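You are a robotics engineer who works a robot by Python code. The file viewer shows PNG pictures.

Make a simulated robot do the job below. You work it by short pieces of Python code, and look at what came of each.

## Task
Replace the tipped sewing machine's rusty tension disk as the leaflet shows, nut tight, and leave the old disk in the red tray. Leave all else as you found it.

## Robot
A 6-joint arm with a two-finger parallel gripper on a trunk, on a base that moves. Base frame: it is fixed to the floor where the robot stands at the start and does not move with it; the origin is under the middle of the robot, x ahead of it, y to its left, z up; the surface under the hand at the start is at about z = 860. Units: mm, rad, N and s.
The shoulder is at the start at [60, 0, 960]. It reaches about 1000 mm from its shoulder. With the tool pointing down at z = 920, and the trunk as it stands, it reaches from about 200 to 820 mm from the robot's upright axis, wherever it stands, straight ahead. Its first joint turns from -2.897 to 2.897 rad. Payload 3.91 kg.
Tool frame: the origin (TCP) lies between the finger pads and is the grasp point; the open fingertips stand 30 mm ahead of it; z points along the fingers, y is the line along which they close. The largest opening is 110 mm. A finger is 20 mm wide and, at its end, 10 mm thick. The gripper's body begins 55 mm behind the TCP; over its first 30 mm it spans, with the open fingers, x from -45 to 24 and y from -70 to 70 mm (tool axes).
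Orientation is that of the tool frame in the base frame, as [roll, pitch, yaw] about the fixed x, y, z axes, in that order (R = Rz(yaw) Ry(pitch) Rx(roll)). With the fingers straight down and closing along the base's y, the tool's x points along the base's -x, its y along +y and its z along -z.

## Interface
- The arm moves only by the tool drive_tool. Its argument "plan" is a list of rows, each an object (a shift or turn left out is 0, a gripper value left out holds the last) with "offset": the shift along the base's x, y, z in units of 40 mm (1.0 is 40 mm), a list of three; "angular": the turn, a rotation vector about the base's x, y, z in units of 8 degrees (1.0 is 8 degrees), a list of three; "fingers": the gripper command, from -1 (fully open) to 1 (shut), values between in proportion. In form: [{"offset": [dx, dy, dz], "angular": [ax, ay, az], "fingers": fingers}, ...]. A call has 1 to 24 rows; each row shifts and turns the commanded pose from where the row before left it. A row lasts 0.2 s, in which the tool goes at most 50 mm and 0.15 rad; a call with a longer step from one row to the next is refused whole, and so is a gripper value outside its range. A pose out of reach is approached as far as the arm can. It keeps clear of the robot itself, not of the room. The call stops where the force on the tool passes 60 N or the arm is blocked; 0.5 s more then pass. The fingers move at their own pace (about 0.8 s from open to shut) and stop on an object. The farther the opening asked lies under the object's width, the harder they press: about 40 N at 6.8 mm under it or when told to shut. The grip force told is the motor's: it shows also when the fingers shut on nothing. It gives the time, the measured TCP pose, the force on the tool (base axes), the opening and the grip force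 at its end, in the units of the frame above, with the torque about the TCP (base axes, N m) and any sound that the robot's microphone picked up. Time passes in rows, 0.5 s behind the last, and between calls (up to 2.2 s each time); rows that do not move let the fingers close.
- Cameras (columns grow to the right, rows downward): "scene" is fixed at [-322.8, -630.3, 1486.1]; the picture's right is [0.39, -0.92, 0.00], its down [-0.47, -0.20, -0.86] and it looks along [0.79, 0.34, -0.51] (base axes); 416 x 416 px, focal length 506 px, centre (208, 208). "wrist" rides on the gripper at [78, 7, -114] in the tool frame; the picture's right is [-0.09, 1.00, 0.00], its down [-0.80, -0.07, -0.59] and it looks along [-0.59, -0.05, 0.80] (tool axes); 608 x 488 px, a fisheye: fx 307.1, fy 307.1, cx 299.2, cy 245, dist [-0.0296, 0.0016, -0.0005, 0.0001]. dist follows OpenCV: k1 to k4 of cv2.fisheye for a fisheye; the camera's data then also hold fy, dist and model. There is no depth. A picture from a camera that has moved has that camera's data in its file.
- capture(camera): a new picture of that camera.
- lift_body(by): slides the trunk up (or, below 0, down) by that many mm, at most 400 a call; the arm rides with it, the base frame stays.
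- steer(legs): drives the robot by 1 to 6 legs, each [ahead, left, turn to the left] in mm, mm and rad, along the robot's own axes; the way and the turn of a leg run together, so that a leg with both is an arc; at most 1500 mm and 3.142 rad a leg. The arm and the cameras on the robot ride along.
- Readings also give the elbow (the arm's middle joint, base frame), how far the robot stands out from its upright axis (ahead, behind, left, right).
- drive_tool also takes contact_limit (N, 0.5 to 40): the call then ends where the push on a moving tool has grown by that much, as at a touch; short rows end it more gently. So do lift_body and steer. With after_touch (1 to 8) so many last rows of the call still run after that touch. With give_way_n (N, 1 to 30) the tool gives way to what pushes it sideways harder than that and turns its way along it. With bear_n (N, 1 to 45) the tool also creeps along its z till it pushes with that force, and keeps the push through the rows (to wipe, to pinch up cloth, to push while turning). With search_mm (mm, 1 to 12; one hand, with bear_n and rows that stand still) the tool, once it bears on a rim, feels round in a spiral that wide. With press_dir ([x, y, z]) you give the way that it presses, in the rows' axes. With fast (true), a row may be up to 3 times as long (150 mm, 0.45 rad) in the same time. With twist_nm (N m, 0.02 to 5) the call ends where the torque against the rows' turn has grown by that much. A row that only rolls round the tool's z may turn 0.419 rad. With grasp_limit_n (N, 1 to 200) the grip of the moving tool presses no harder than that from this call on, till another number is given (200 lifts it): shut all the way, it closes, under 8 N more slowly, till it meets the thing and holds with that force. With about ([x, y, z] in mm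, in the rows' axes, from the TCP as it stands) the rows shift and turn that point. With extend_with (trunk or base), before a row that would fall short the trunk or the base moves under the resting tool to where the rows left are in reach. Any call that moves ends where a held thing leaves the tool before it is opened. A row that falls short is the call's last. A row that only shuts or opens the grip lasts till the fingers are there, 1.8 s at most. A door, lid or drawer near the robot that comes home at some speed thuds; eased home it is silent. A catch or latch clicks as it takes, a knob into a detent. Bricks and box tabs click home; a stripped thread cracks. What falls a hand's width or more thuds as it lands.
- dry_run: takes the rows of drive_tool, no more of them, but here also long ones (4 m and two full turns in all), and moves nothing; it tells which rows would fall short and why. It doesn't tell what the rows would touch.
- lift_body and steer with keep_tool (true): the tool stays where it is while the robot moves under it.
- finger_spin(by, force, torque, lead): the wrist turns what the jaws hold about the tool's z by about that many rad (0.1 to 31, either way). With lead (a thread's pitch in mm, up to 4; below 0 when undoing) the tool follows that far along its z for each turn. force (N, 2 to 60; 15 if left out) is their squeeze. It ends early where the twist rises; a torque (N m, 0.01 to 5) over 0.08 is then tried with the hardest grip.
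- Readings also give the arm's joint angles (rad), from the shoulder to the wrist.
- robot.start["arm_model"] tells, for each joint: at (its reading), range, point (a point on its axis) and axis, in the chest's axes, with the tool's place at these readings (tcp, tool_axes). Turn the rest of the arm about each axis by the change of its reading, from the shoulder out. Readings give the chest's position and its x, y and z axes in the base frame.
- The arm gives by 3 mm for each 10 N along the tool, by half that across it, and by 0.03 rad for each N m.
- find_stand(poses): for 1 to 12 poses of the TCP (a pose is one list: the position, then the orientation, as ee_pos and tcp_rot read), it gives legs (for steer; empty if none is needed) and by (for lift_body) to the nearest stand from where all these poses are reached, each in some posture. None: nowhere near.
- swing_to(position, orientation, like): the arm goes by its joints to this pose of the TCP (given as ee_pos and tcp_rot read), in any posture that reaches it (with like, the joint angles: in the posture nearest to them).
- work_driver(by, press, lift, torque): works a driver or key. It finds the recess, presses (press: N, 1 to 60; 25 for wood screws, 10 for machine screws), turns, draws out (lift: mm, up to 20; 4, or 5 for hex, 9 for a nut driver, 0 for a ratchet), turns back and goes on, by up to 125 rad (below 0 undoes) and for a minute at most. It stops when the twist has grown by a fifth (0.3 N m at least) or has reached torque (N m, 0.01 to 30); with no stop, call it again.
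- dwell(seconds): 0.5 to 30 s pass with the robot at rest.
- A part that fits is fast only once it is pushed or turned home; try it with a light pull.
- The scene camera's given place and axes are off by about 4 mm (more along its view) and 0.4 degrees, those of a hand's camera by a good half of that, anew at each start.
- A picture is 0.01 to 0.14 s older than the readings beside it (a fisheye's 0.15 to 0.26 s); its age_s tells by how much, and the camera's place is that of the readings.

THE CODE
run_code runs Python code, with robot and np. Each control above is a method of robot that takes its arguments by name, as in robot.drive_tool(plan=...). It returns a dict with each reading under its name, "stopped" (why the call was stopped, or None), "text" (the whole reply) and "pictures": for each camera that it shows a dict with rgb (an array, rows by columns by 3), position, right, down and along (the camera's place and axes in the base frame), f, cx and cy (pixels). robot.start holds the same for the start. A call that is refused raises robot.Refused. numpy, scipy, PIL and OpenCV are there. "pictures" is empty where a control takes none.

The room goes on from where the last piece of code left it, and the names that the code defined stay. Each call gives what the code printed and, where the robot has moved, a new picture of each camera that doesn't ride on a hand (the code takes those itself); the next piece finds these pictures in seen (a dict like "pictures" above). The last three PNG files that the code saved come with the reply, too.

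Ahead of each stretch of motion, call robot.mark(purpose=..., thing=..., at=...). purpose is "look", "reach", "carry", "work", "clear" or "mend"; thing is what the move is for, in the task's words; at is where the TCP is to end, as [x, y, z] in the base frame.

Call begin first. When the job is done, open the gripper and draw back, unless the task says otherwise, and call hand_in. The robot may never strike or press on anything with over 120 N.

Request:
begin()

```text
The code runs in /workdir/runs/start0.
time: 0.0
ee_pos: [371.7, -231.9, 1152.8]
tcp_rot: [-3.141, 0.001, -3.141]
force: [0.7, -0.7, -0.6]
wrist_torque: [0.0, -0.01, -0.03]
finger_gap: 110.3
grasp_force: 0.1
joint angles: [0.471, 0.164, 0.0, 1.361, 0.0, 1.616, -0.471]
elbow: [80.2, -8.7, 1393.6]
trunk travel left (down, up): [-375.0, 165.0]
robot x, y, heading: [2.3, 1.7, 0.001]
stands out: [445.0, 280.0, 280.0, 303.0]
chest position: [-0.4, -0.1, 960.1]
chest axes: [[1.0, 0.0, -0.0003], [0.0, 1.0, 0.0005], [0.0003, -0.0005, 1.0]]
at 0 s; pictures: scene
```

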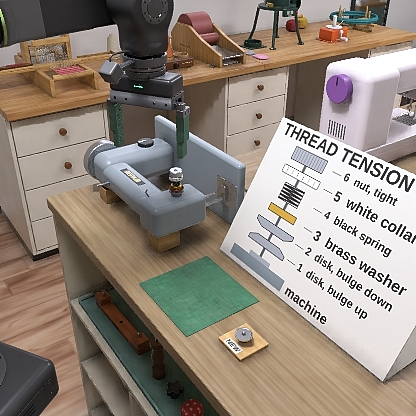

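```python
import json
from PIL import Image
print({k:v for k,v in robot.start.items() if k not in('pictures',)})
s=robot.capture(camera='scene'); w=robot.capture(camera='wrist')
print(s.keys())
def save(p,name,scale=2,crop=None):
    im=Image.fromarray(p['rgb'])
    if crop: im=im.crop(crop)
    im=im.resize((int(im.width*scale),int(im.height*scale)),Image.LANCZOS); im.save(name)
S=s['pictures']['scene']; W=w['pictures']['wrist']
print({k:v for k,v in S.items() if k!='rgb'});print({k:v for k,v in W.items() if k!='rgb'})
save(S,'s.png',3); save(W,'w.png',2)
```

```text
{'stopped': None, 'text': 'time: 0.0\nee_pos: [371.7, -231.9, 1152.8]\ntcp_rot: [-3.141, 0.001, -3.141]\nforce: [0.7, -0.7, -0.6]\nwrist_torque: [0.0, -0.01, -0.03]\nfinger_gap: 110.3\ngrasp_force: 0.1\njoint angles: [0.471, 0.164, 0.0, 1.361, 0.0, 1.616, -0.471]\nelbow: [80.2, -8.7, 1393.6]\ntrunk travel left (down, up): [-375.0, 165.0]\nrobot x, y, heading: [2.3, 1.7, 0.001]\nstands out: [445.0, 280.0, 280.0, 303.0]\nchest position: [-0.4, -0.1, 960.1]\nchest axes: [[1.0, 0.0, -0.0003], [0.0, 1.0, 0.0005], [0.0003, -0.0005, 1.0]]', 'time': 0.0, 'ee_pos': [371.7, -231.9, 1152.8], 'tcp_rot': [-3.141, 0.001, -3.141], 'force': [0.7, -0.7, -0.6], 'wrist_torque': [0.0, -0.01, -0.03], 'finger_gap': 110.3, 'grasp_force': 0.1, 'joint angles': [0.471, 0.164, 0.0, 1.361, 0.0, 1.616, -0.471], 'elbow': [80.2, -8.7, 1393.6], 'trunk travel left (down, up)': [-375.0, 165.0], 'robot x, y, heading': [2.3, 1.7, 0.001], 'stands out': [445.0, 280.0, 280.0, 303.0], 'chest position': [-0.4, -0.1, 960.1], 'chest axes': [[1.0, 0.0, -0.0003], [0.0, 1.0, 0.0005], [0.0003, -0.0005, 1.0]], 'arm_model': {'at': [0.47176, 0.16406, 0.0, 1.36118, 0.0, 1.61635, -0.47176], 'range': [[-2.86234, 2.86234], [-1.46608, 2.05949], [0.0, 0.0], [0.03491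, 2.6529], [-2.86234, 2.86234], [-2.00713, 2.00713], [-3.00197, 3.00197]], 'point': [[59.8, 0.4, -179.9], [59.7, 0.5, 0.1], [78.5, -9.0, 127.4], [78.2, -8.8, 432.5], [182.8, -62.1, 387.9], [371.0, -231.2, 399.2], [371.0, -231.3, 329.2]], 'axis': [[0.0003, -0.0005, -1.0], [0.4544, 0.8908, -0.0003], [0.0, 0.0, 0.0], [0.4544, 0.8908, -0.0003], [0.8898, -0.454, 0.0461], [0.4544, 0.8908, -0.0004], [0.0002, -0.0006, -1.0]], 'slides': [False, False, False, False, False, False, False], 'tcp': [371.1, -231.4, 194.2], 'tool_axes': [[-1.0, 0.0001, -0.0002], [0.0001, 1.0, -0.0006], [0.0002, -0.0006, -1.0]]}}
dict_keys(['stopped', 'text', 'taken', 'pictures'])
{'position': array([-322.8, -630.3, 1486.1]), 'right': array([ 0.3893, -0.9211,  0.    ]), 'down': array([-0.4681, -0.1979, -0.8612]), 'along': array([ 0.7933,  0.3353, -0.5082]), 'f': 506.1, 'cx': 208.0, 'cy': 208.0, 'age_s': 0.073}
{'position': array([ 295. , -225.6, 1267.3]), 'right': array([8.790e-02, 9.961e-01, 7.000e-04]), 'down': array([ 0.8012, -0.0711,  0.5943]), 'along': array([ 0.592 , -0.0518, -0.8043]), 'f': 307.1, 'cx': 299.2, 'cy': 245.0, 'fy': 307.1, 'dist': array([-0.0296,  0.0016, -0.0005,  0.0001]), 'model': 'fisheye', 'age_s': 0.18}
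at 0 s; pictures: s.png, w.png
```

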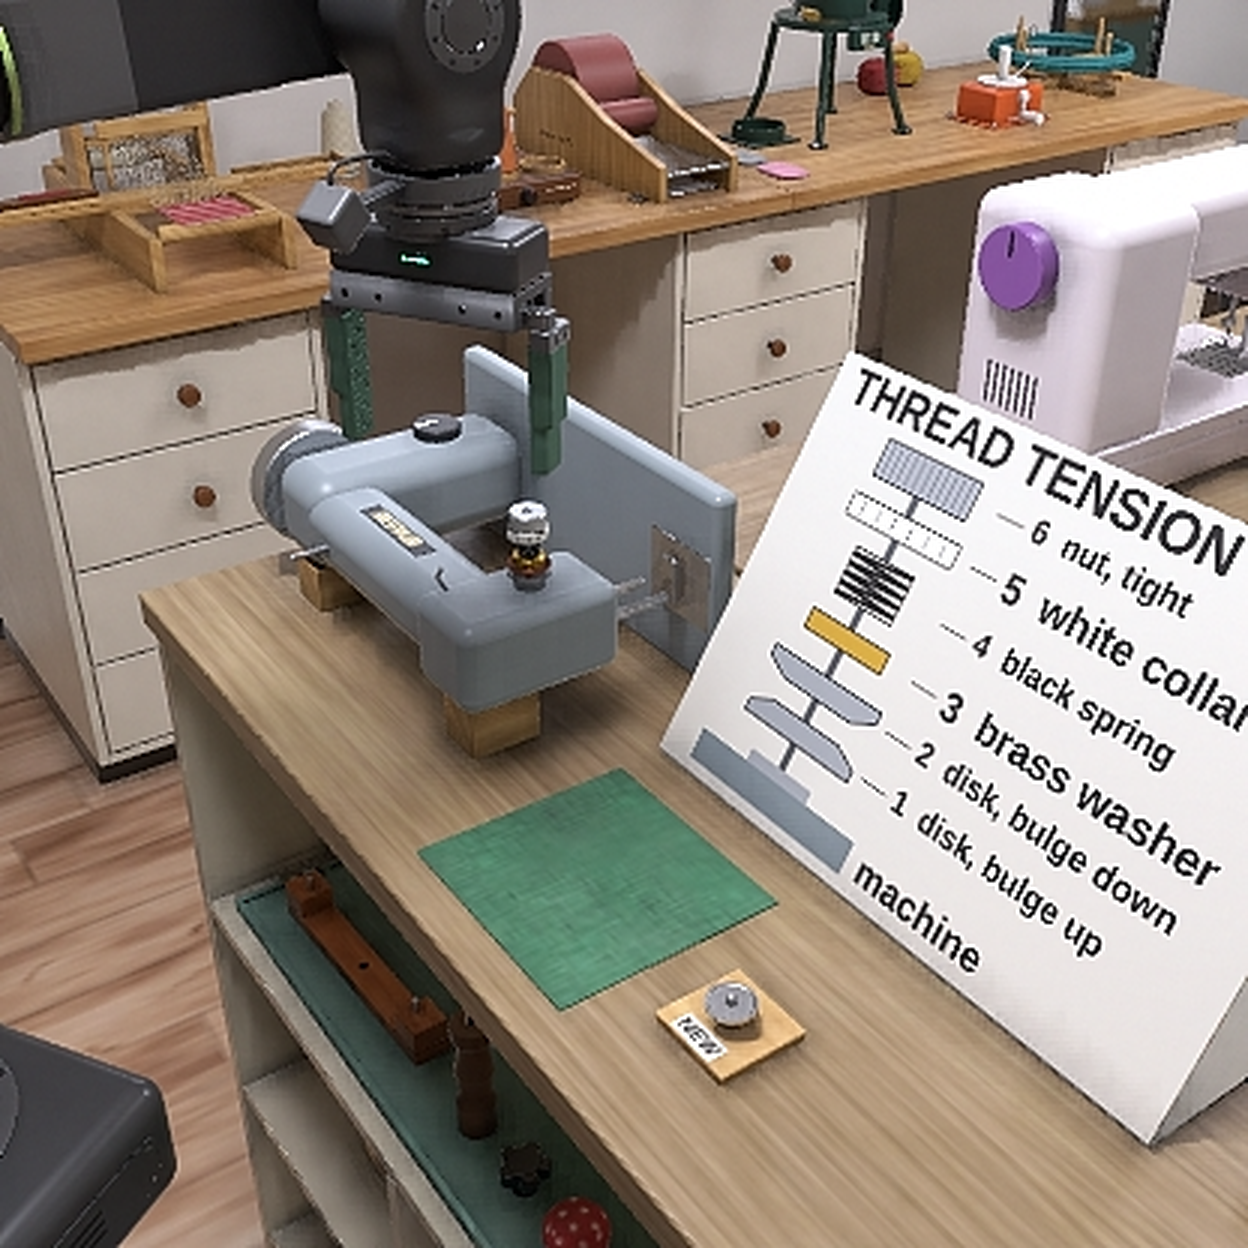

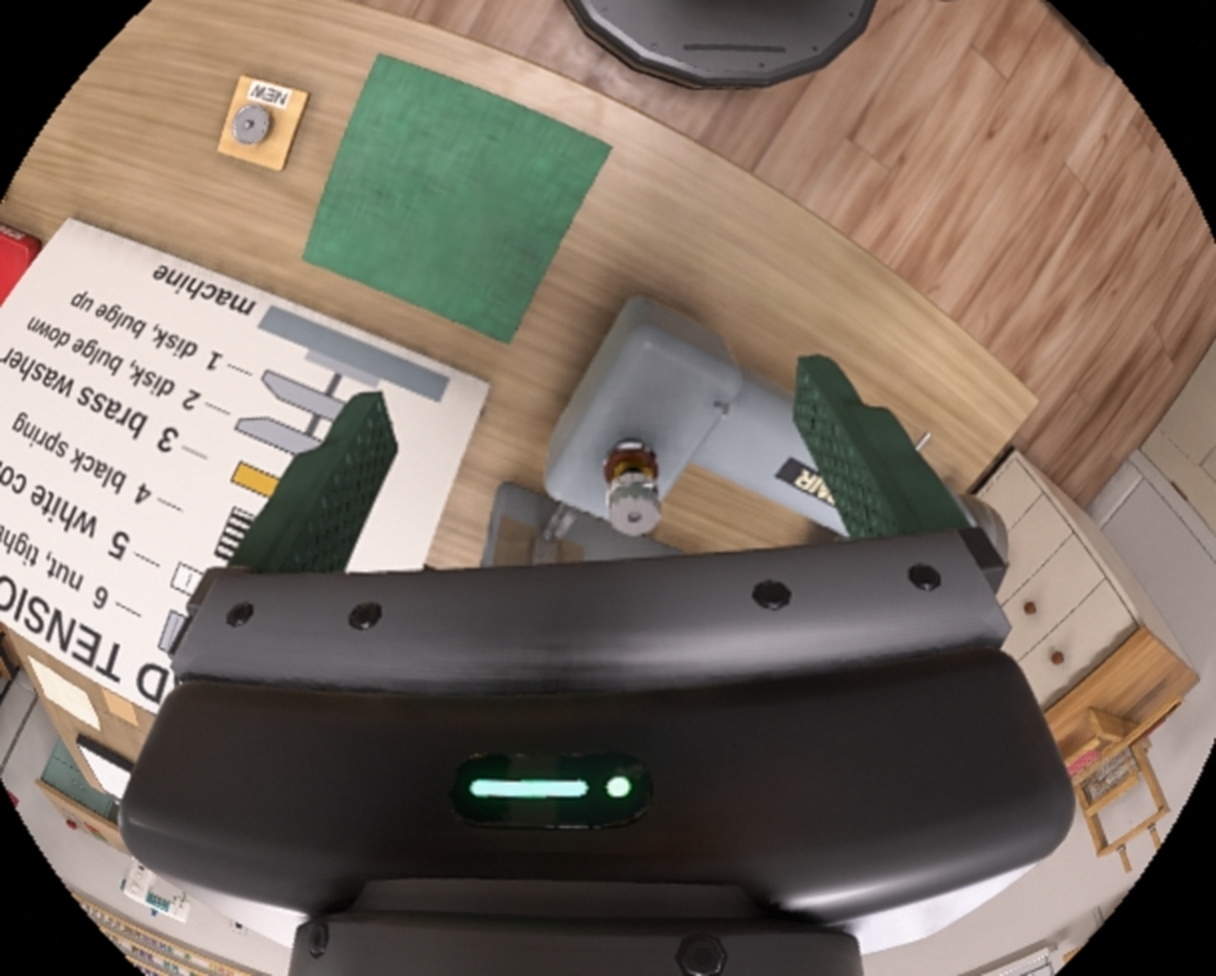

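```python
import cv2
from scipy.spatial.transform import Rotation as Rot
def ray(p,u,v):
    if p.get('model')=='fisheye':
        x=(u-p['cx'])/p['f']; y=(v-p['cy'])/p['fy']; td=np.hypot(x,y); th=td; k=p['dist']
        for i in range(20):
            th=td/(1+k[0]*th**2+k[1]*th**4+k[2]*th**6+k[3]*th**8)
        d=np.array([np.sin(th)*x/max(td,1e-9),np.sin(th)*y/max(td,1e-9),np.cos(th)])
    else:
        d=np.array([(u-p['cx'])/p['f'],(v-p['cy'])/p['f'],1.])
    d=d[0]*p['right']+d[1]*p['down']+d[2]*p['along']
    return np.array(p['position'],float),d/np.linalg.norm(d)
def proj(p,X):
    X=np.atleast_2d(np.array(X,float))-p['position']
    c=np.stack([X@p['right'],X@p['down'],X@p['along']],1)
    if p.get('model')=='fisheye':
        r=np.hypot(c[:,0],c[:,1]); th=np.arctan2(r,c[:,2]);k=p['dist']
        td=th*(1+k[0]*th**2+k[1]*th**4+k[2]*th**6+k[3]*th**8)
        o=np.stack([p['cx']+p['f']*td*c[:,0]/r,p['cy']+p['fy']*td*c[:,1]/r],1)
    else:
        o=np.stack([p['cx']+p['f']*c[:,0]/c[:,2],p['cy']+p['f']*c[:,1]/c[:,2]],1)
    return o if len(o)>1 else o[0]
def onz(p,u,v,z):
    o,d=ray(p,u,v); return o+d*(z-o[2])/d[2]
def tri(*obs):
    A=np.zeros((3,3));b=np.zeros(3);rs=[ray(*o) for o in obs]
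    for o,d in rs:
        M=np.eye(3)-np.outer(d,d);A+=M;b+=M@o
    X=np.linalg.solve(A,b)
    return X.round(1),[round(float(np.linalg.norm(np.cross(X-o,d))),1) for o,d in rs]
np.set_printoptions(suppress=True,precision=2)
def a(x,s): return (x+0.5)/s-0.5
for n,(su,sv,wu,wv) in dict(nut=(527,510,634,517),new=(731,1000,251,125),m1=(419,853,612,148),m2=(617,769,510,343),m3=(778,904,303,257),m4=(561,1009,379,55),leafl=(661,748,489,383),leafr=(1152,1143,72,219),corner=(140,595,1036,403)).items():
    print(n,tri((S,a(su,3),a(sv,3)),(W,a(wu,2),a(wv,2))))
print(onz(W,10,130,870))
save(S,'s1.png',12,(150,150,205,215)); save(W,'w1.png',10,(285,205,350,280)); save(S,'s2.png',12,(210,310,280,370))
```

```text
nut (array([ 472.9, -224.8, 1047.7]), [0.3, 0.3])
new (array([ 259.3, -447.3,  891.2]), [0.5, 0.5])
m1 (array([ 323.3, -218. ,  872.8]), [2.3, 2.3])
m2 (array([ 450. , -299.3,  877.1]), [1.6, 1.6])
m3 (array([ 364.7, -440.3,  872.1]), [0.3, 0.3])
m4 (array([ 235.9, -357. ,  871.4]), [1.6, 1.6])
leafl (array([ 478. , -319.2,  881.2]), [0.4, 0.4])
leafr (array([ 266.3, -669.4,  869.8]), [1.4, 1.4])
corner (array([525. , 153.7, 870.1]), [7.1, 7.1])
[ 274.82 -763.76  870.  ]
at 0 s; pictures: s1.png, w1.png, s2.png
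```

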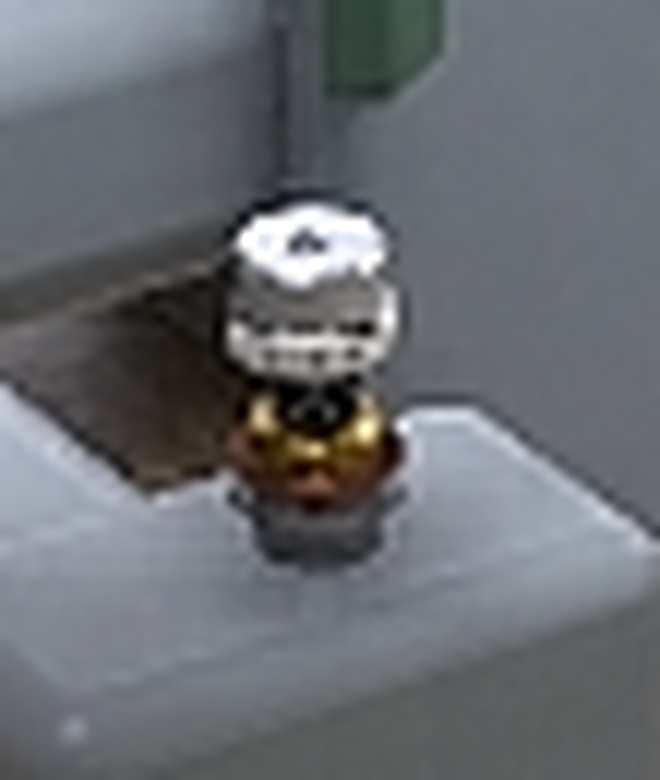

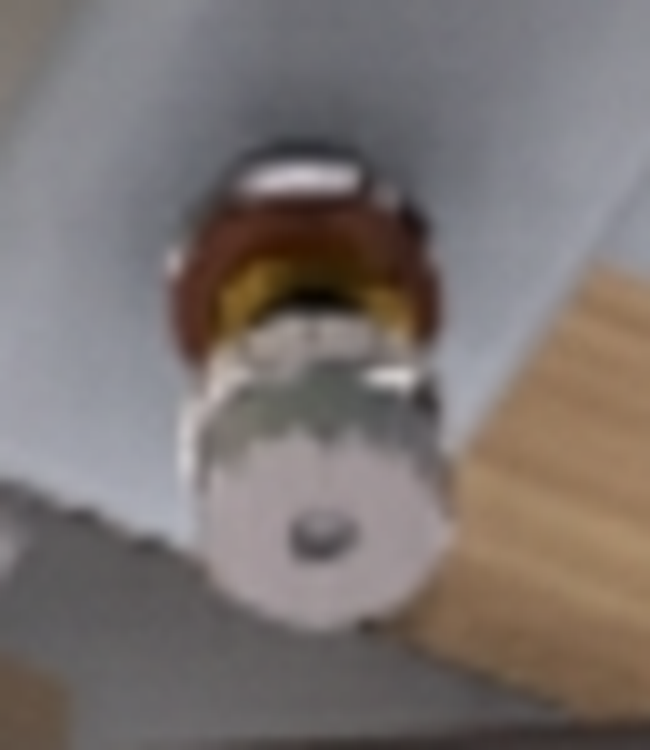

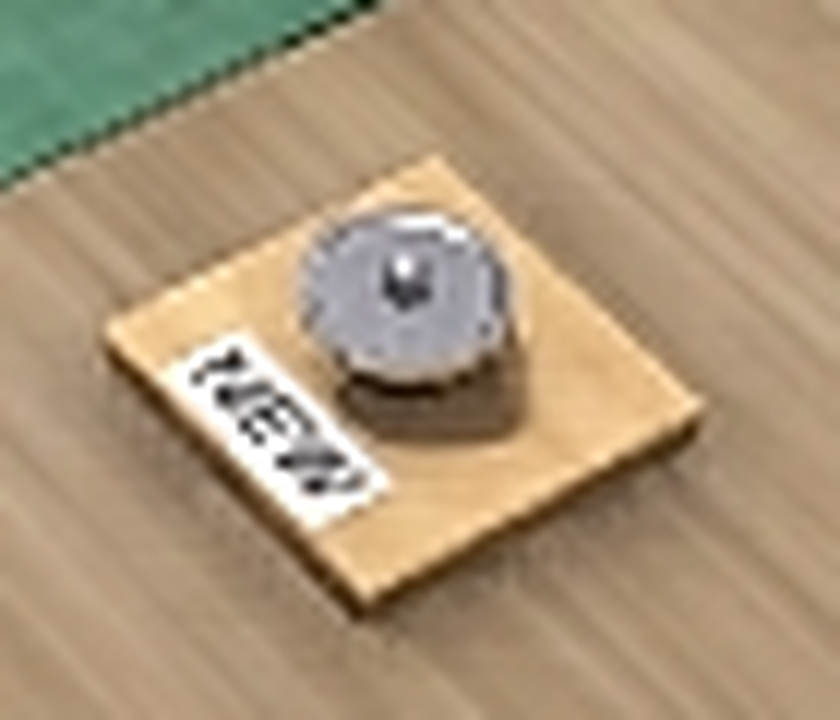

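```python
n=np.array([0.85,-0.53,0]); n/=np.linalg.norm(n); t=np.array([-n[1],n[0],0])
o,d=ray(S,a(848,3),a(352,3)); P0=np.array([478,-319,871.]); print('leaflet top-left',o+d*((P0-o)@t)/(d@t))
st={'r':robot.start}
def RZ(yaw_deg): return Rot.from_euler('z',yaw_deg,degrees=True)*Rot.from_matrix(np.diag([-1.,1,-1]))
def pose():
    r=st['r']; return np.array(r['ee_pos'],float),Rot.from_euler('xyz',r['tcp_rot'])
def fg(g): return float(np.clip(1-g/55.,-1,1))
def show(r):
    st['r']=r
    print({k:r.get(k) for k in('time','stopped','ee_pos','tcp_rot','force','wrist_torque','finger_gap','grasp_force')})
    ex=[l for l in r['text'].split('\n') if not l.startswith(('time','ee_pos','tcp_rot','force:','wrist_t','finger_gap','grasp_f','joint a','elbow','trunk tr','robot x','stands','chest'))]
    if ex: print('  >>',ex)
    return r
def mkpath(wps,R1=None,gap=None,v=200,blend=25,p0=None,R0=None,hold=0,gfrom=0.0,rfrom=0.,rto=1.,nmin=2):
    pp,RR=pose()
    if p0 is None:p0=pp
    if R0 is None:R0=RR
    P=[np.array(p0,float)]+[np.array(w,float) for w in wps]
    pts=[P[0]]
    for i in range(1,len(P)-1):
        u=P[i-1]-P[i];w=P[i+1]-P[i];lu=np.linalg.norm(u);lw=np.linalg.norm(w)
        b=blend[i-1] if hasattr(blend,'__len__') else blend
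        A=P[i]+u/lu*min(b,lu*(.5 if i>1 else .9));B=P[i]+w/lw*min(b,lw*(.5 if i<len(P)-2 else .9))
        for s in np.linspace(0,1,12): pts.append((1-s)**2*A+2*s*(1-s)*P[i]+s*s*B)
    pts.append(P[-1]);pts=np.array(pts)
    L=np.r_[0,np.cumsum(np.linalg.norm(np.diff(pts,axis=0),axis=1))]
    rv=(R1*R0.inv()).as_rotvec() if R1 is not None else np.zeros(3)
    N=nmin
    while True:
        k=np.arange(N)+.5; ramp=min(3.,N/2)
        w=np.minimum(1,np.minimum(k,N-k)/ramp); s=np.r_[0,np.cumsum(w)]/w.sum()
        sr=np.clip((s-rfrom)/(rto-rfrom),0,1)
        if np.diff(s).max()*L[-1]<=v*.2 and np.diff(sr).max()*np.linalg.norm(rv)<=0.14: break
        N+=1
    Q=np.stack([np.interp(s*L[-1],L,pts[:,j]) for j in range(3)],1) if L[-1]>0 else np.tile(P[0],(N+1,1))
    rows=[]
    for i in range(N):
        row={'offset':((Q[i+1]-Q[i])/40).tolist(),'angular':(rv*(sr[i+1]-sr[i])/np.radians(8)).tolist()}
        if gap is not None and s[i+1]>=gfrom: row['fingers']=fg(gap)
        rows.append(row)
    rows+=[{'offset':[0,0,0]}]*hold
    return rows
def go(wps,R1=None,gap=None,kw={},**k):
    rows=mkpath(wps,R1,gap,**k)
    while rows:
        r=show(robot.drive_tool(plan=rows[:24],**kw)); rows=rows[24:]
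        if r['stopped']: break
    return r
pics={}
def cap(name,cam='wrist'):
    p=robot.capture(camera=cam)['pictures'][cam]; p['tcp']=pose(); pics[name]=p; return p
def crop(p,X,name,half=45,scale=10,circles=(),pts=()):
    c=np.round(proj(p,X)).astype(int); box=(c[0]-half,c[1]-half,c[0]+half,c[1]+half)
    im=np.array(Image.fromarray(p['rgb']).crop(box).resize((2*half*scale,)*2,Image.BICUBIC))
    T=lambda q:((np.atleast_2d(q)-box[:2]+.5)*scale-.5)
    for C,r_,col in circles:
        th=np.linspace(0,2*np.pi,48,endpoint=False); q=T(proj(p,np.array(C)+r_*np.stack([np.cos(th),np.sin(th),0*th],1)))
        for x in q: cv2.circle(im,tuple(int(round(i)) for i in x),1,col,-1)
    for X_ in pts: cv2.drawMarker(im,tuple(int(round(i)) for i in T(proj(p,X_))[0]),(255,0,0),cv2.MARKER_CROSS,12,1)
    Image.fromarray(im).save(name); print(name,'box',box,'scale',scale); return box
W['tcp']=pose(); pics['w0']=W
YAW=-32; R0=RZ(YAW)
stud=np.array([472.9,-224.8,0])
tgt=stud-25*n+[0,0,1097]
robot.mark(purpose='reach',thing='tension nut',at=[473,-225,1069])
go([tgt],R0,gap=46,v=150)
print(tgt)
p=cap('w1'); save(p,'w.png',2); crop(p,stud+[0,0,1025],'c.png')
```

```text
leaflet top-left [ 602.99 -396.93 1136.1 ]
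{'time': 2.1, 'stopped': None, 'ee_pos': [452.9, -212.1, 1099.1], 'tcp_rot': [3.14, 0.003, 2.583], 'force': [0.2, -0.5, 0.7], 'wrist_torque': [-0.01, 0.01, 0.01], 'finger_gap': 45.7, 'grasp_force': 0.0}
  >> ["joints allow a turn about the tool's z of: [2.793, -3.142]"]
[ 451.69 -211.57 1097.  ]
c.png box (np.int64(255), np.int64(158), np.int64(345), np.int64(248)) scale 10
at 2 s; pictures: scene, w.png, c.png
```

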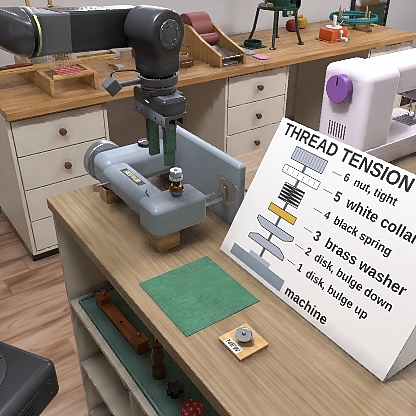

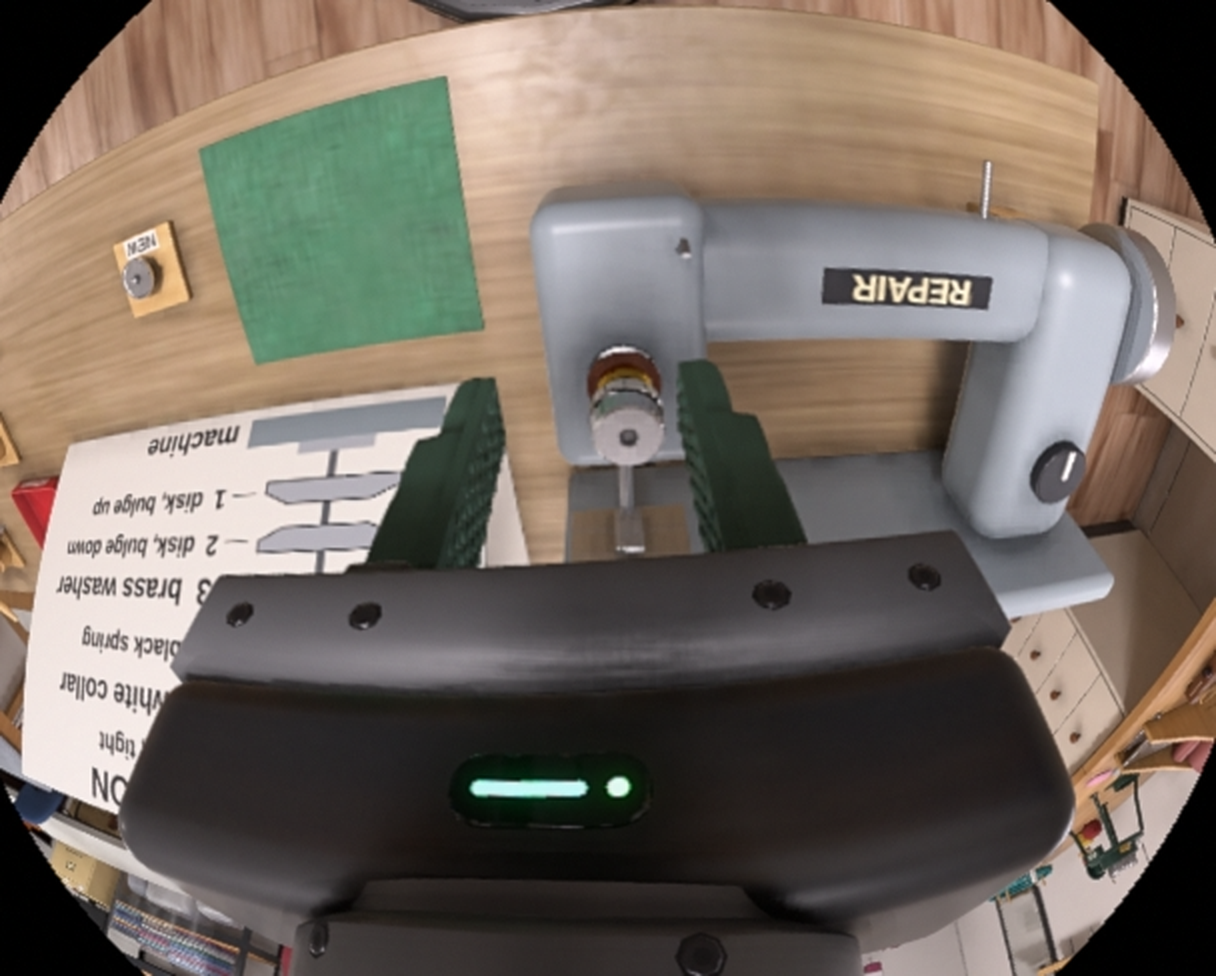

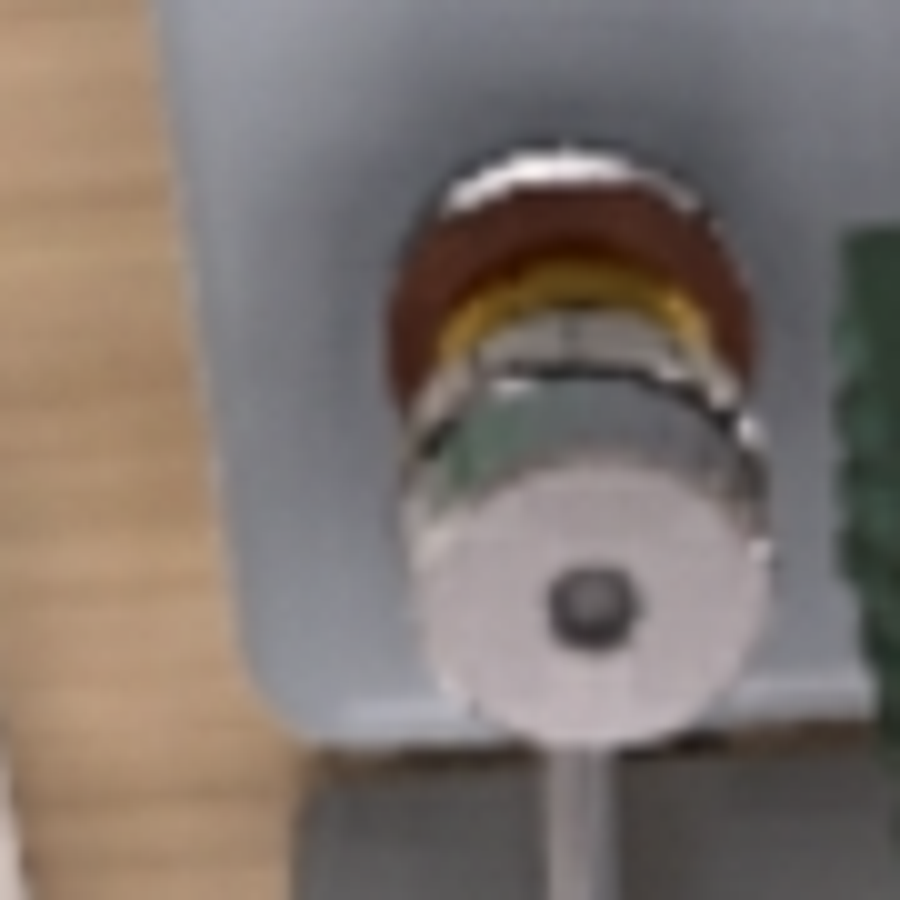

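```python
def sheet(p,pts,name,half=10,scale=15,cols=4):
    tiles=[]
    for nm,(u,v) in pts.items():
        u0,v0=int(round(u))-half,int(round(v))-half
        im=np.array(Image.fromarray(p['rgb']).crop((u0,v0,u0+2*half,v0+2*half)).resize((2*half*scale,)*2,Image.BICUBIC))
        c=(int((u-u0+.5)*scale),int((v-v0+.5)*scale))
        cv2.drawMarker(im,c,(255,0,0),cv2.MARKER_CROSS,10,1)
        cv2.putText(im,f'{nm} {u:.1f},{v:.1f}',(3,14),0,.5,(0,0,255),1); im[-1]=0;im[:,-1]=0
        tiles.append(im)
    while len(tiles)%cols: tiles.append(np.zeros_like(tiles[0]))
    Image.fromarray(np.vstack([np.hstack(tiles[i:i+cols]) for i in range(0,len(tiles),cols)])).save(name)
h=lambda d,s:{k:(a(v[0],s),a(v[1],s)) for k,v in d.items()}
F={'w0':h(dict(nut=(634,517),new=(251,125),m1=(612,148),m2=(510,343),m3=(303,257),m4=(379,55),leafl=(489,383),leafr=(72,219),corner=(1036,403),pin=(928,435),fl=(381,393),fr=(800,356)),2),
 'w1':h(dict(nut=(628,437),new=(137,278),m1=(446,76),m2=(483,329),m3=(257,364),m4=(200,151),leafl=(470,382),leafr=(70,443),corner=(1097,78),pin=(988,162),fl=(494,378),fr=(679,362)),2),
 's':h(dict(nut=(527,510),new=(731,1000),m1=(419,853),m2=(617,769),m3=(778,904),m4=(561,1009),leafl=(661,748),leafr=(1152,1143),corner=(140,595),pin=(293,558)),3)}
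pics['s']=S
for k in F: sheet(pics[k],F[k],k+'.png')
```

```text
at 2 s; pictures: w0.png, w1.png, s.png
```

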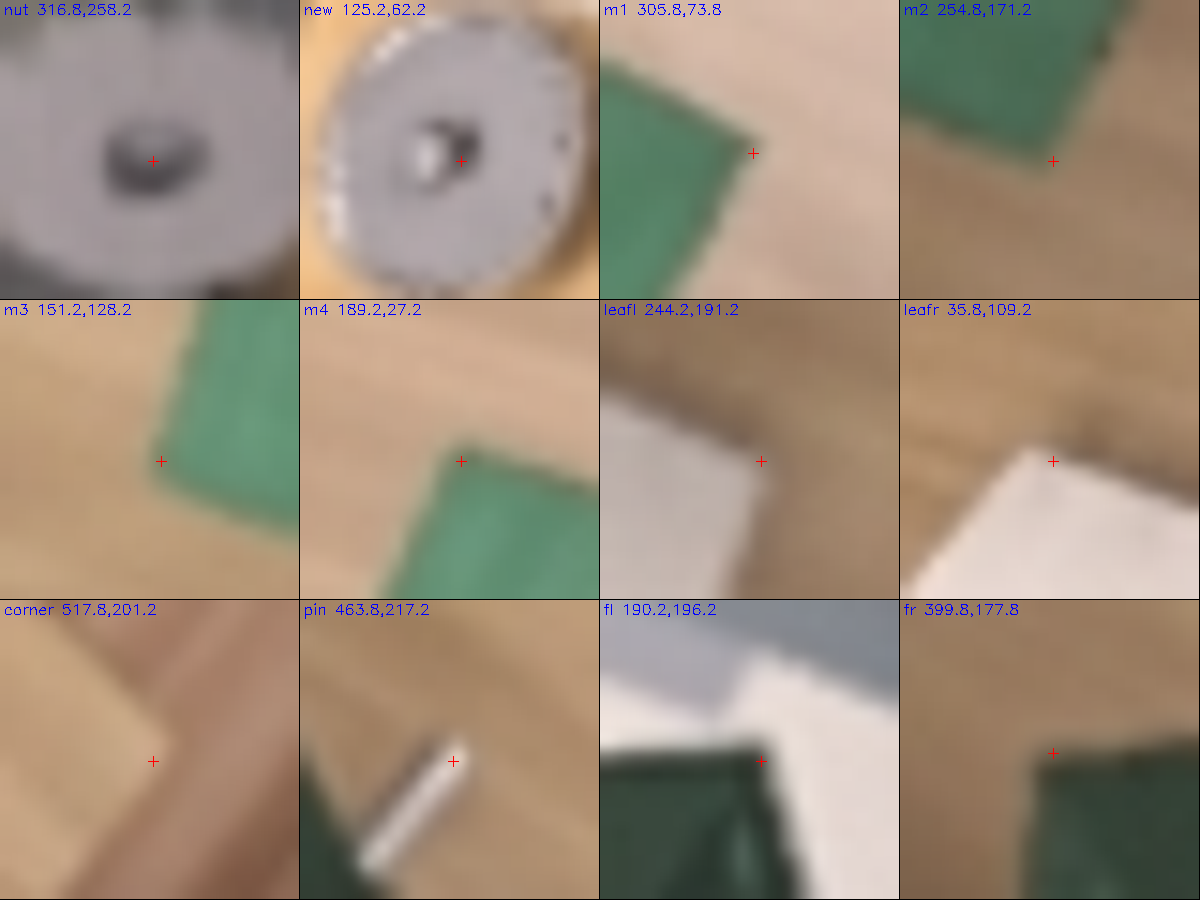

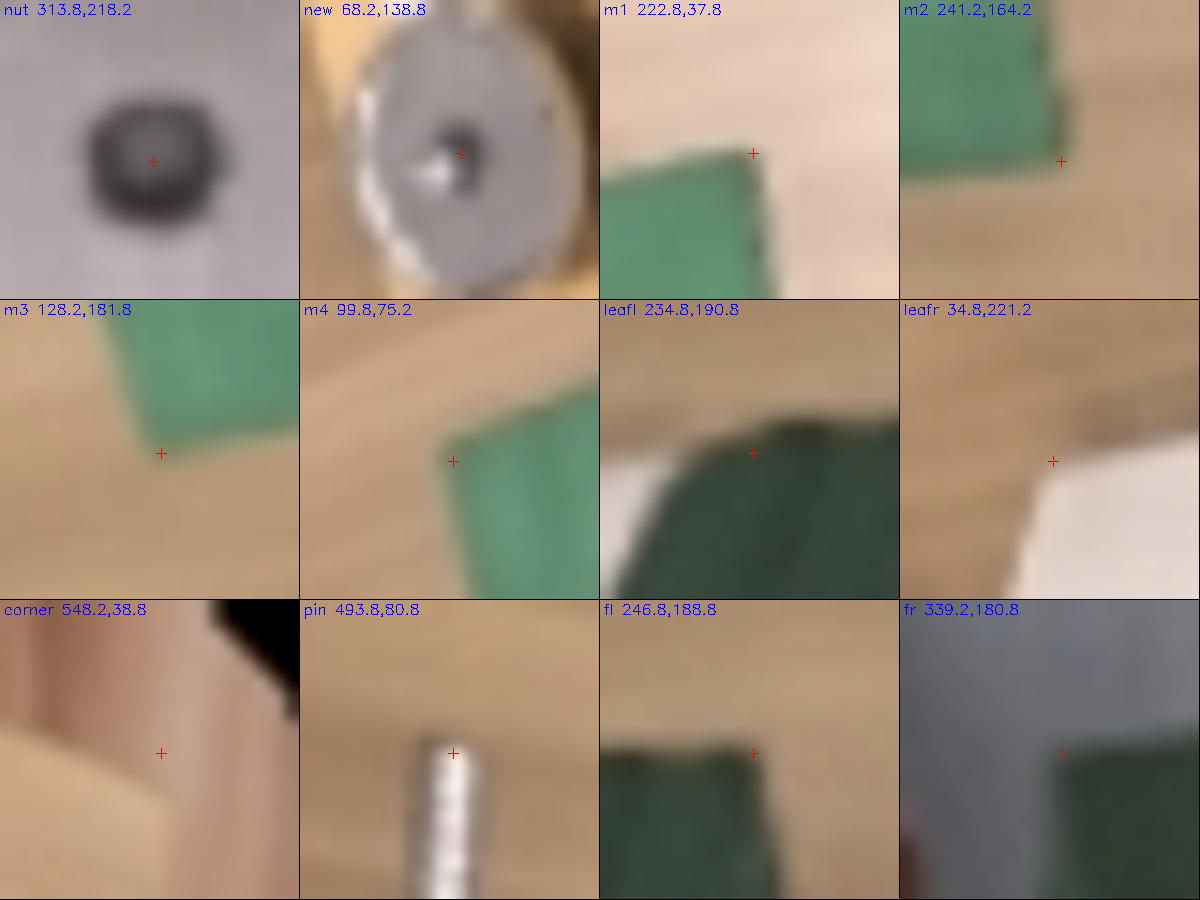

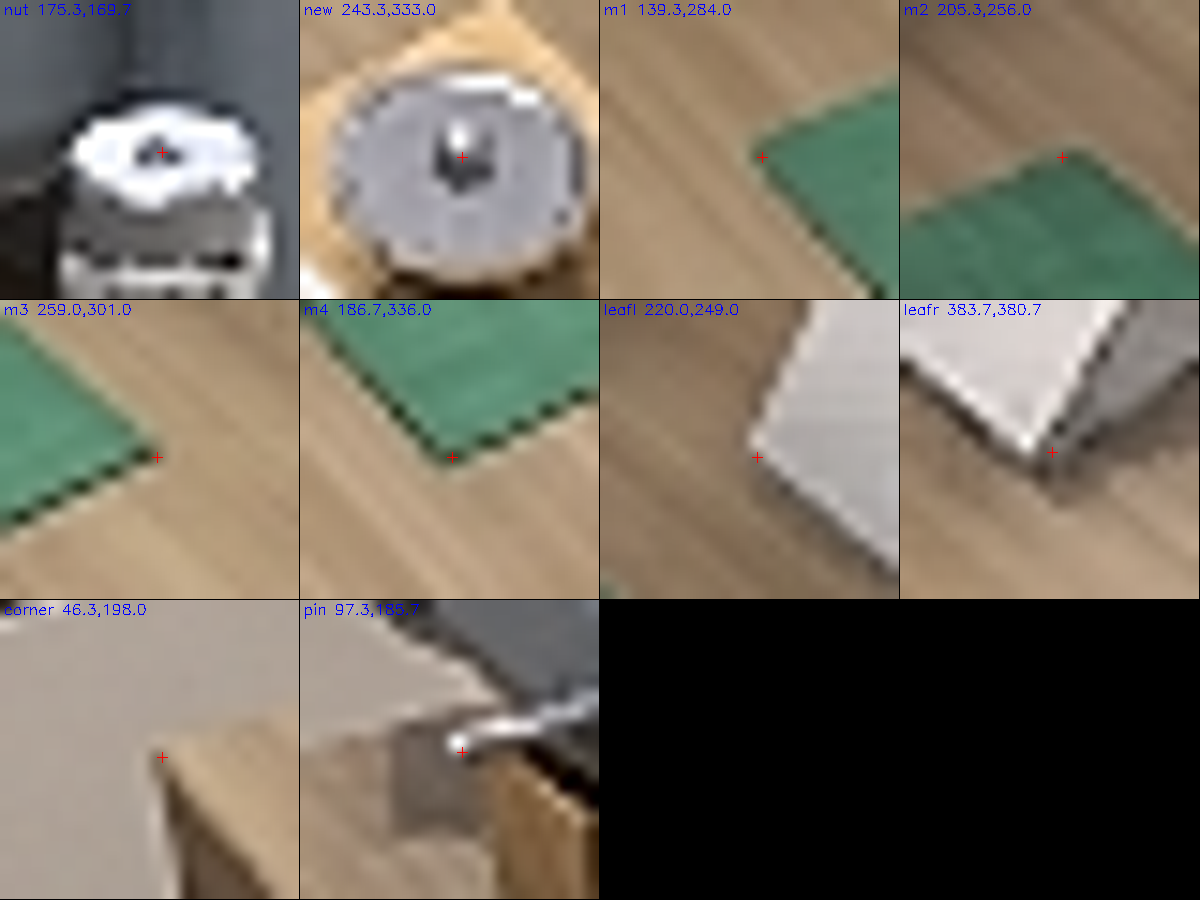

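```python
from scipy.optimize import least_squares
def adj(k,d):
    for nm,(dx,dy) in d.items():
        F[k][nm]=(F[k][nm][0]+dx/15,F[k][nm][1]+dy/15)
adj('w0',dict(nut=(1,-3),new=(-5,-4),m1=(10,-14),m2=(-5,14),m3=(-12,16),m4=(-6,-20),leafl=(11,3),leafr=(-22,-18),corner=(20,-17),pin=(9,-16),fl=(9,-20),fr=(-20,3)))
adj('w1',dict(nut=(1,1),new=(7,0),m1=(2,-10),m2=(8,12),m3=(-10,12),m4=(-14,-15),leafr=(-8,3),corner=(8,42),pin=(0,-4),fl=(6,-7),fr=(-10,0)))
adj('s',dict(nut=(1,1),new=(-2,10),m1=(-14,-4),m2=(10,-13),m3=(2,-3),m4=(-5,9),leafl=(-9,-10),leafr=(-20,12),corner=(-8,-6),pin=(-6,-9)))
del F['w1']['leafl']
gaps={'w0':110.3,'w1':45.7}
def corr(p,c):
    q=dict(p); B=np.stack([p['right'],p['down'],p['along']],1)
    U,_,Vt=np.linalg.svd(B);B=U@Vt
    q['position']=p['position']+B@c[:3]; B2=B@Rot.from_rotvec(np.radians(c[3:6])).as_matrix()
    q['right'],q['down'],q['along']=B2.T; return q
def BA(verbose=True):
    names=sorted({n_ for k in F for n_ in F[k] if n_ not in('fl','fr')})
    X0=[tri(*[(pics[k],*F[k][n_]) for k in F if n_ in F[k]])[0] for n_ in names]
    def res(x,det=False):
        cw,cs,xt,zt=x[:6],x[6:12],x[12],x[13]; X=dict(zip(names,x[14:].reshape(-1,3))); r=[];D={}
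        for k in F:
            q=corr(pics[k],cw if pics[k].get('model')=='fisheye' else cs)
            for n_,uv in F[k].items():
                if n_ in('fl','fr'):
                    pp,RR=pics[k]['tcp']; P=pp+RR.apply([xt,(-1 if n_=='fl' else 1)*gaps[k]/2,zt])
                else: P=X[n_]
                e=proj(q,P)-uv; r+=list(e/.45); D[k,n_]=e.round(1)
        r+=list(cw[:3]/2.2)+list(cw[3:]/.25)+list(cs[:3]/np.array([4,4,8]))+list(cs[3:]/.4)+[(xt-10)/1.,(zt-30)/.3]
        zm=np.mean([X['m%d'%i][2] for i in(1,2,3,4)]); r+=[(X['m%d'%i][2]-zm)/.3 for i in(1,2,3,4)]
        return (np.array(r),D,X) if det else np.array(r)
    s=least_squares(res,np.r_[np.zeros(12),10,30,np.ravel(X0)],loss='soft_l1')
    r,D,X=res(s.x,True); sd=np.sqrt(np.diag(np.linalg.inv(s.jac.T@s.jac)))
    print('cw',s.x[:6],sd[:6],'\ncs',s.x[6:12],'xt,zt',s.x[12:14],'cost',s.cost)
    for i,n_ in enumerate(names): print(n_,X[n_],sd[14+3*i:17+3*i],{k:D[k,n_].tolist() for k in F if n_ in F[k]} if verbose else '')
    print({k:v.tolist() for k,v in D.items() if k[1] in('fl','fr')})
    return s.x[:6],s.x[6:12],X
cw,cs,X=BA()
print({k:v for k,v in pics['w1'].items() if k!='rgb'})
```

```text
cw [ 1.61  0.66  2.44 -0.03  0.28 -0.03] [0.56 0.99 1.1  0.14 0.15 0.19] 
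cs [ 1.44  2.03  2.45 -0.38  0.18 -0.04] xt,zt [10.05 29.97] cost 30.087416127925895
corner [531.48 163.29 857.38] [2.32 3.8  3.45] {'w0': [0.1, -0.0], 'w1': [-0.1, 0.1], 's': [-0.1, -0.1]}
leafl [ 488.58 -318.53  864.71] [1.32 0.88 2.83] {'w0': [-0.0, 0.0], 's': [-0.0, 0.0]}
leafr [ 265.34 -673.58  862.04] [1.73 2.32 2.9 ] {'w0': [-0.2, -0.1], 'w1': [0.2, 0.3], 's': [-0.2, 0.1]}
m1 [ 326.56 -215.74  859.69] [1.04 0.86 2.23] {'w0': [0.0, -0.1], 'w1': [0.0, 0.1], 's': [-0.1, -0.1]}
m2 [ 461.62 -300.84  859.77] [0.74 0.75 2.25] {'w0': [-0.0, 0.0], 'w1': [0.2, -0.2], 's': [0.6, 0.2]}
m3 [ 371.12 -444.15  859.64] [1.01 1.12 2.26] {'w0': [0.0, 0.2], 'w1': [-0.3, -0.3], 's': [0.1, -0.4]}
m4 [ 236.26 -359.14  859.72] [1.36 1.04 2.24] {'w0': [0.0, 0.0], 'w1': [0.0, -0.0], 's': [0.0, 0.0]}
new [ 261.12 -450.87  879.38] [1.32 1.26 2.35] {'w0': [0.1, -0.2], 'w1': [0.0, 0.3], 's': [0.0, -0.0]}
nut [ 488.6  -221.72 1029.57] [0.83 0.59 1.68] {'w0': [0.2, -0.2], 'w1': [-0.0, 0.2], 's': [-0.0, 0.1]}
pin [508.1  -12.66 940.99] [1.68 2.13 2.89] {'w0': [-0.2, 0.5], 'w1': [0.0, -0.2], 's': [-0.1, 0.1]}
{('w0', 'fl'): [1.0, -3.4], ('w0', 'fr'): [0.6, -3.2], ('w1', 'fl'): [-0.3, 1.1], ('w1', 'fr'): [-2.7, 1.4]}
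{'position': array([ 390.2, -163.8, 1212. ]), 'right': array([0.6, 0.8, 0. ]), 'down': array([ 0.64, -0.48,  0.6 ]), 'along': array([ 0.48, -0.36, -0.8 ]), 'f': 307.1, 'cx': 299.2, 'cy': 245.0, 'fy': 307.1, 'dist': array([-0.03,  0.  , -0.  ,  0.  ]), 'model': 'fisheye', 'age_s': 0.169, 'tcp': (array([ 452.9, -212.1, 1099.1]), Rotation.from_matrix(array([[-0.85,  0.53,  0.  ],
                            [ 0.53,  0.85, -0.  ],
                            [-0.  ,  0.  , -1.  ]])))}
at 2 s; pictures: none, as the robot has not moved
```

```python
np.set_printoptions(suppress=True,precision=3)
for k in('w0','w1'):
    p=pics[k];pp,RR=p['tcp']; print(k,RR.inv().apply(p['position']-pp),RR.inv().apply(p['along']),RR.inv().apply(p['right']))
    for c in (np.zeros(6),cw):
      for f in('fl','fr'):
        o,d=ray(corr(p,c),*F[k][f]); o=RR.inv().apply(o-pp); d=RR.inv().apply(d)
        print('  ',f,'z=30:',o+d*(30-o[2])/d[2],' x=10:',o+d*(10-o[0])/d[0])
save(pics['w1'],'a.png',5,(170,160,420,300)); save(pics['w0'],'b.png',3,(90,160,510,300)); save(seen['scene'],'c.png',10,(125,105,205,205))
```

```text
w0 [  76.582    6.278 -114.58 ] [-0.591 -0.052  0.805] [-0.088  0.996 -0.001]
   fl z=30: [  9.747 -59.229  30.   ]  x=10: [ 10.    -58.98   29.452]
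   fr z=30: [ 9.639 53.241 30.   ]  x=10: [10.    52.987 29.219]
   fl z=30: [  8.09  -56.279  30.   ]  x=10: [ 10.    -54.438  25.886]
   fr z=30: [ 8.179 54.966 30.   ]  x=10: [10.    53.668 26.071]
w1 [  78.429    7.908 -113.123] [-0.591 -0.052  0.805] [-0.087  0.996  0.   ]
   fl z=30: [ 12.219 -25.125  30.   ]  x=10: [ 10.    -26.232  34.798]
   fr z=30: [12.253 22.269 30.   ]  x=10: [10.    22.758 34.874]
   fl z=30: [ 10.626 -22.594  30.   ]  x=10: [ 10.    -22.899  31.35 ]
   fr z=30: [10.742 24.276 30.   ]  x=10: [10.    24.445 31.602]
at 2 s; pictures: a.png, b.png, c.png
```

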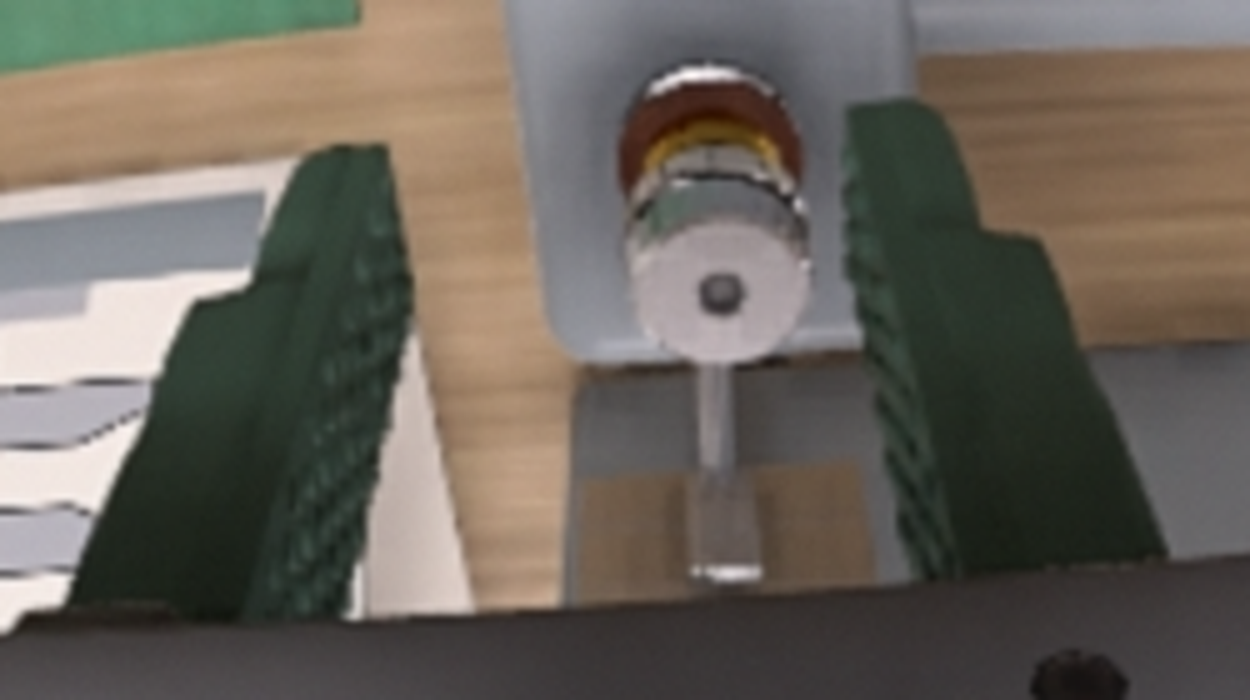

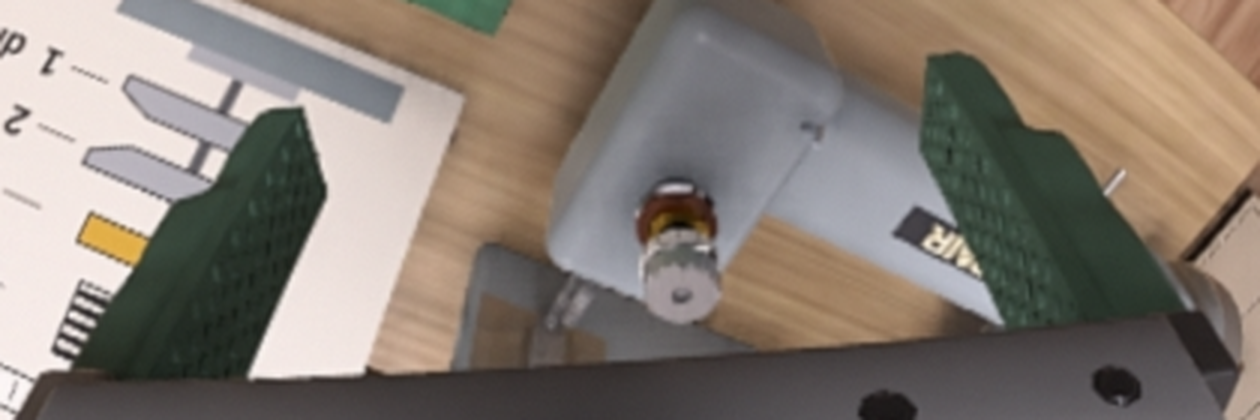

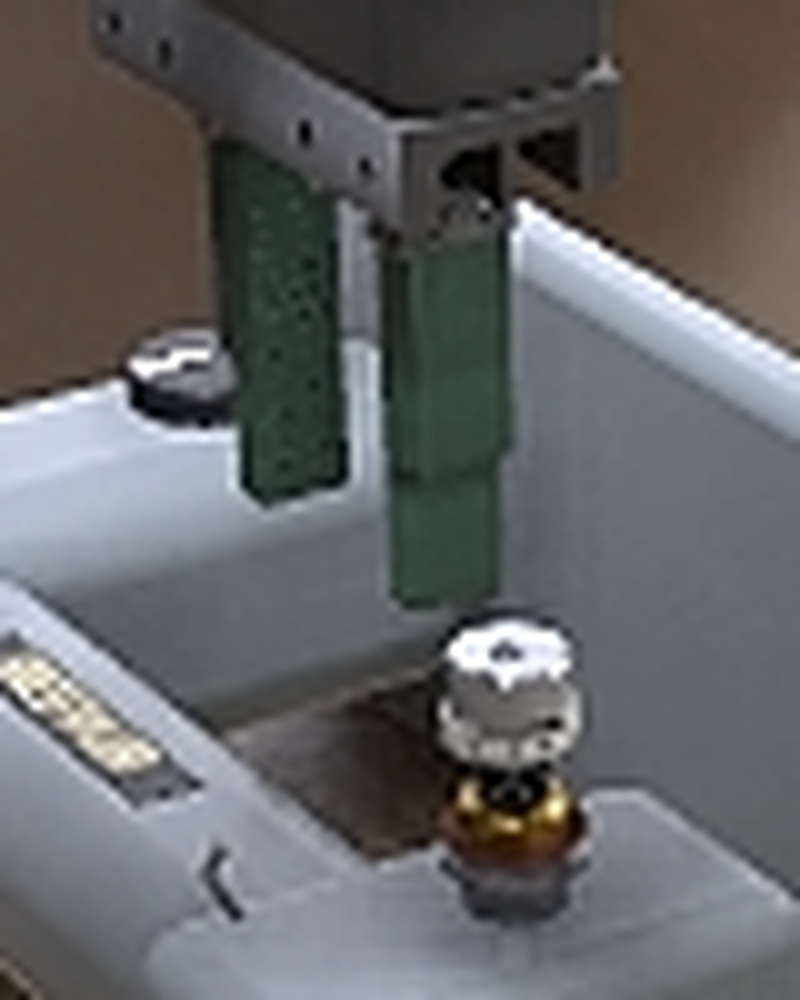

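```python
r=show(robot.dwell(seconds=0.5)); c=robot.capture(camera='wrist'); print(c['text'],c['taken']); print(r['text'])
p=cap('w1b');pp,RR=p['tcp']; print(p['position'],RR.inv().apply(p['position']-pp))
```

```text
{'time': 2.7, 'stopped': None, 'ee_pos': [452.9, -212.1, 1099.2], 'tcp_rot': [3.14, 0.004, 2.586], 'force': [0.5, -0.2, -0.2], 'wrist_torque': [-0.02, -0.03, -0.01], 'finger_gap': 45.7, 'grasp_force': 0.1}
  >> ['mean force: [-0.28, 0.08, -0.2]']
taken 
time: 2.7
ee_pos: [452.9, -212.1, 1099.2]
tcp_rot: [3.14, 0.004, 2.586]
force: [0.5, -0.2, -0.2]
mean force: [-0.28, 0.08, -0.2]
wrist_torque: [-0.02, -0.03, -0.01]
finger_gap: 45.7
grasp_force: 0.1
joint angles: [0.347, 0.312, 0.0, 1.344, 0.002, 1.482, 0.209]
elbow: [141.8, -26.1, 1386.8]
trunk travel left (down, up): [-375.0, 165.0]
robot x, y, heading: [2.3, 1.7, 0.001]
stands out: [515.0, 280.0, 280.0, 280.0]
chest position: [-0.1, -0.1, 960.1]
chest axes: [[1.0, 0.0, -0.0006], [0.0, 1.0, 0.0005], [0.0006, -0.0005, 1.0]]
[ 390.1 -163.8 1212. ] [  78.378    8.092 -113.102]
at 3 s; pictures: scene
```

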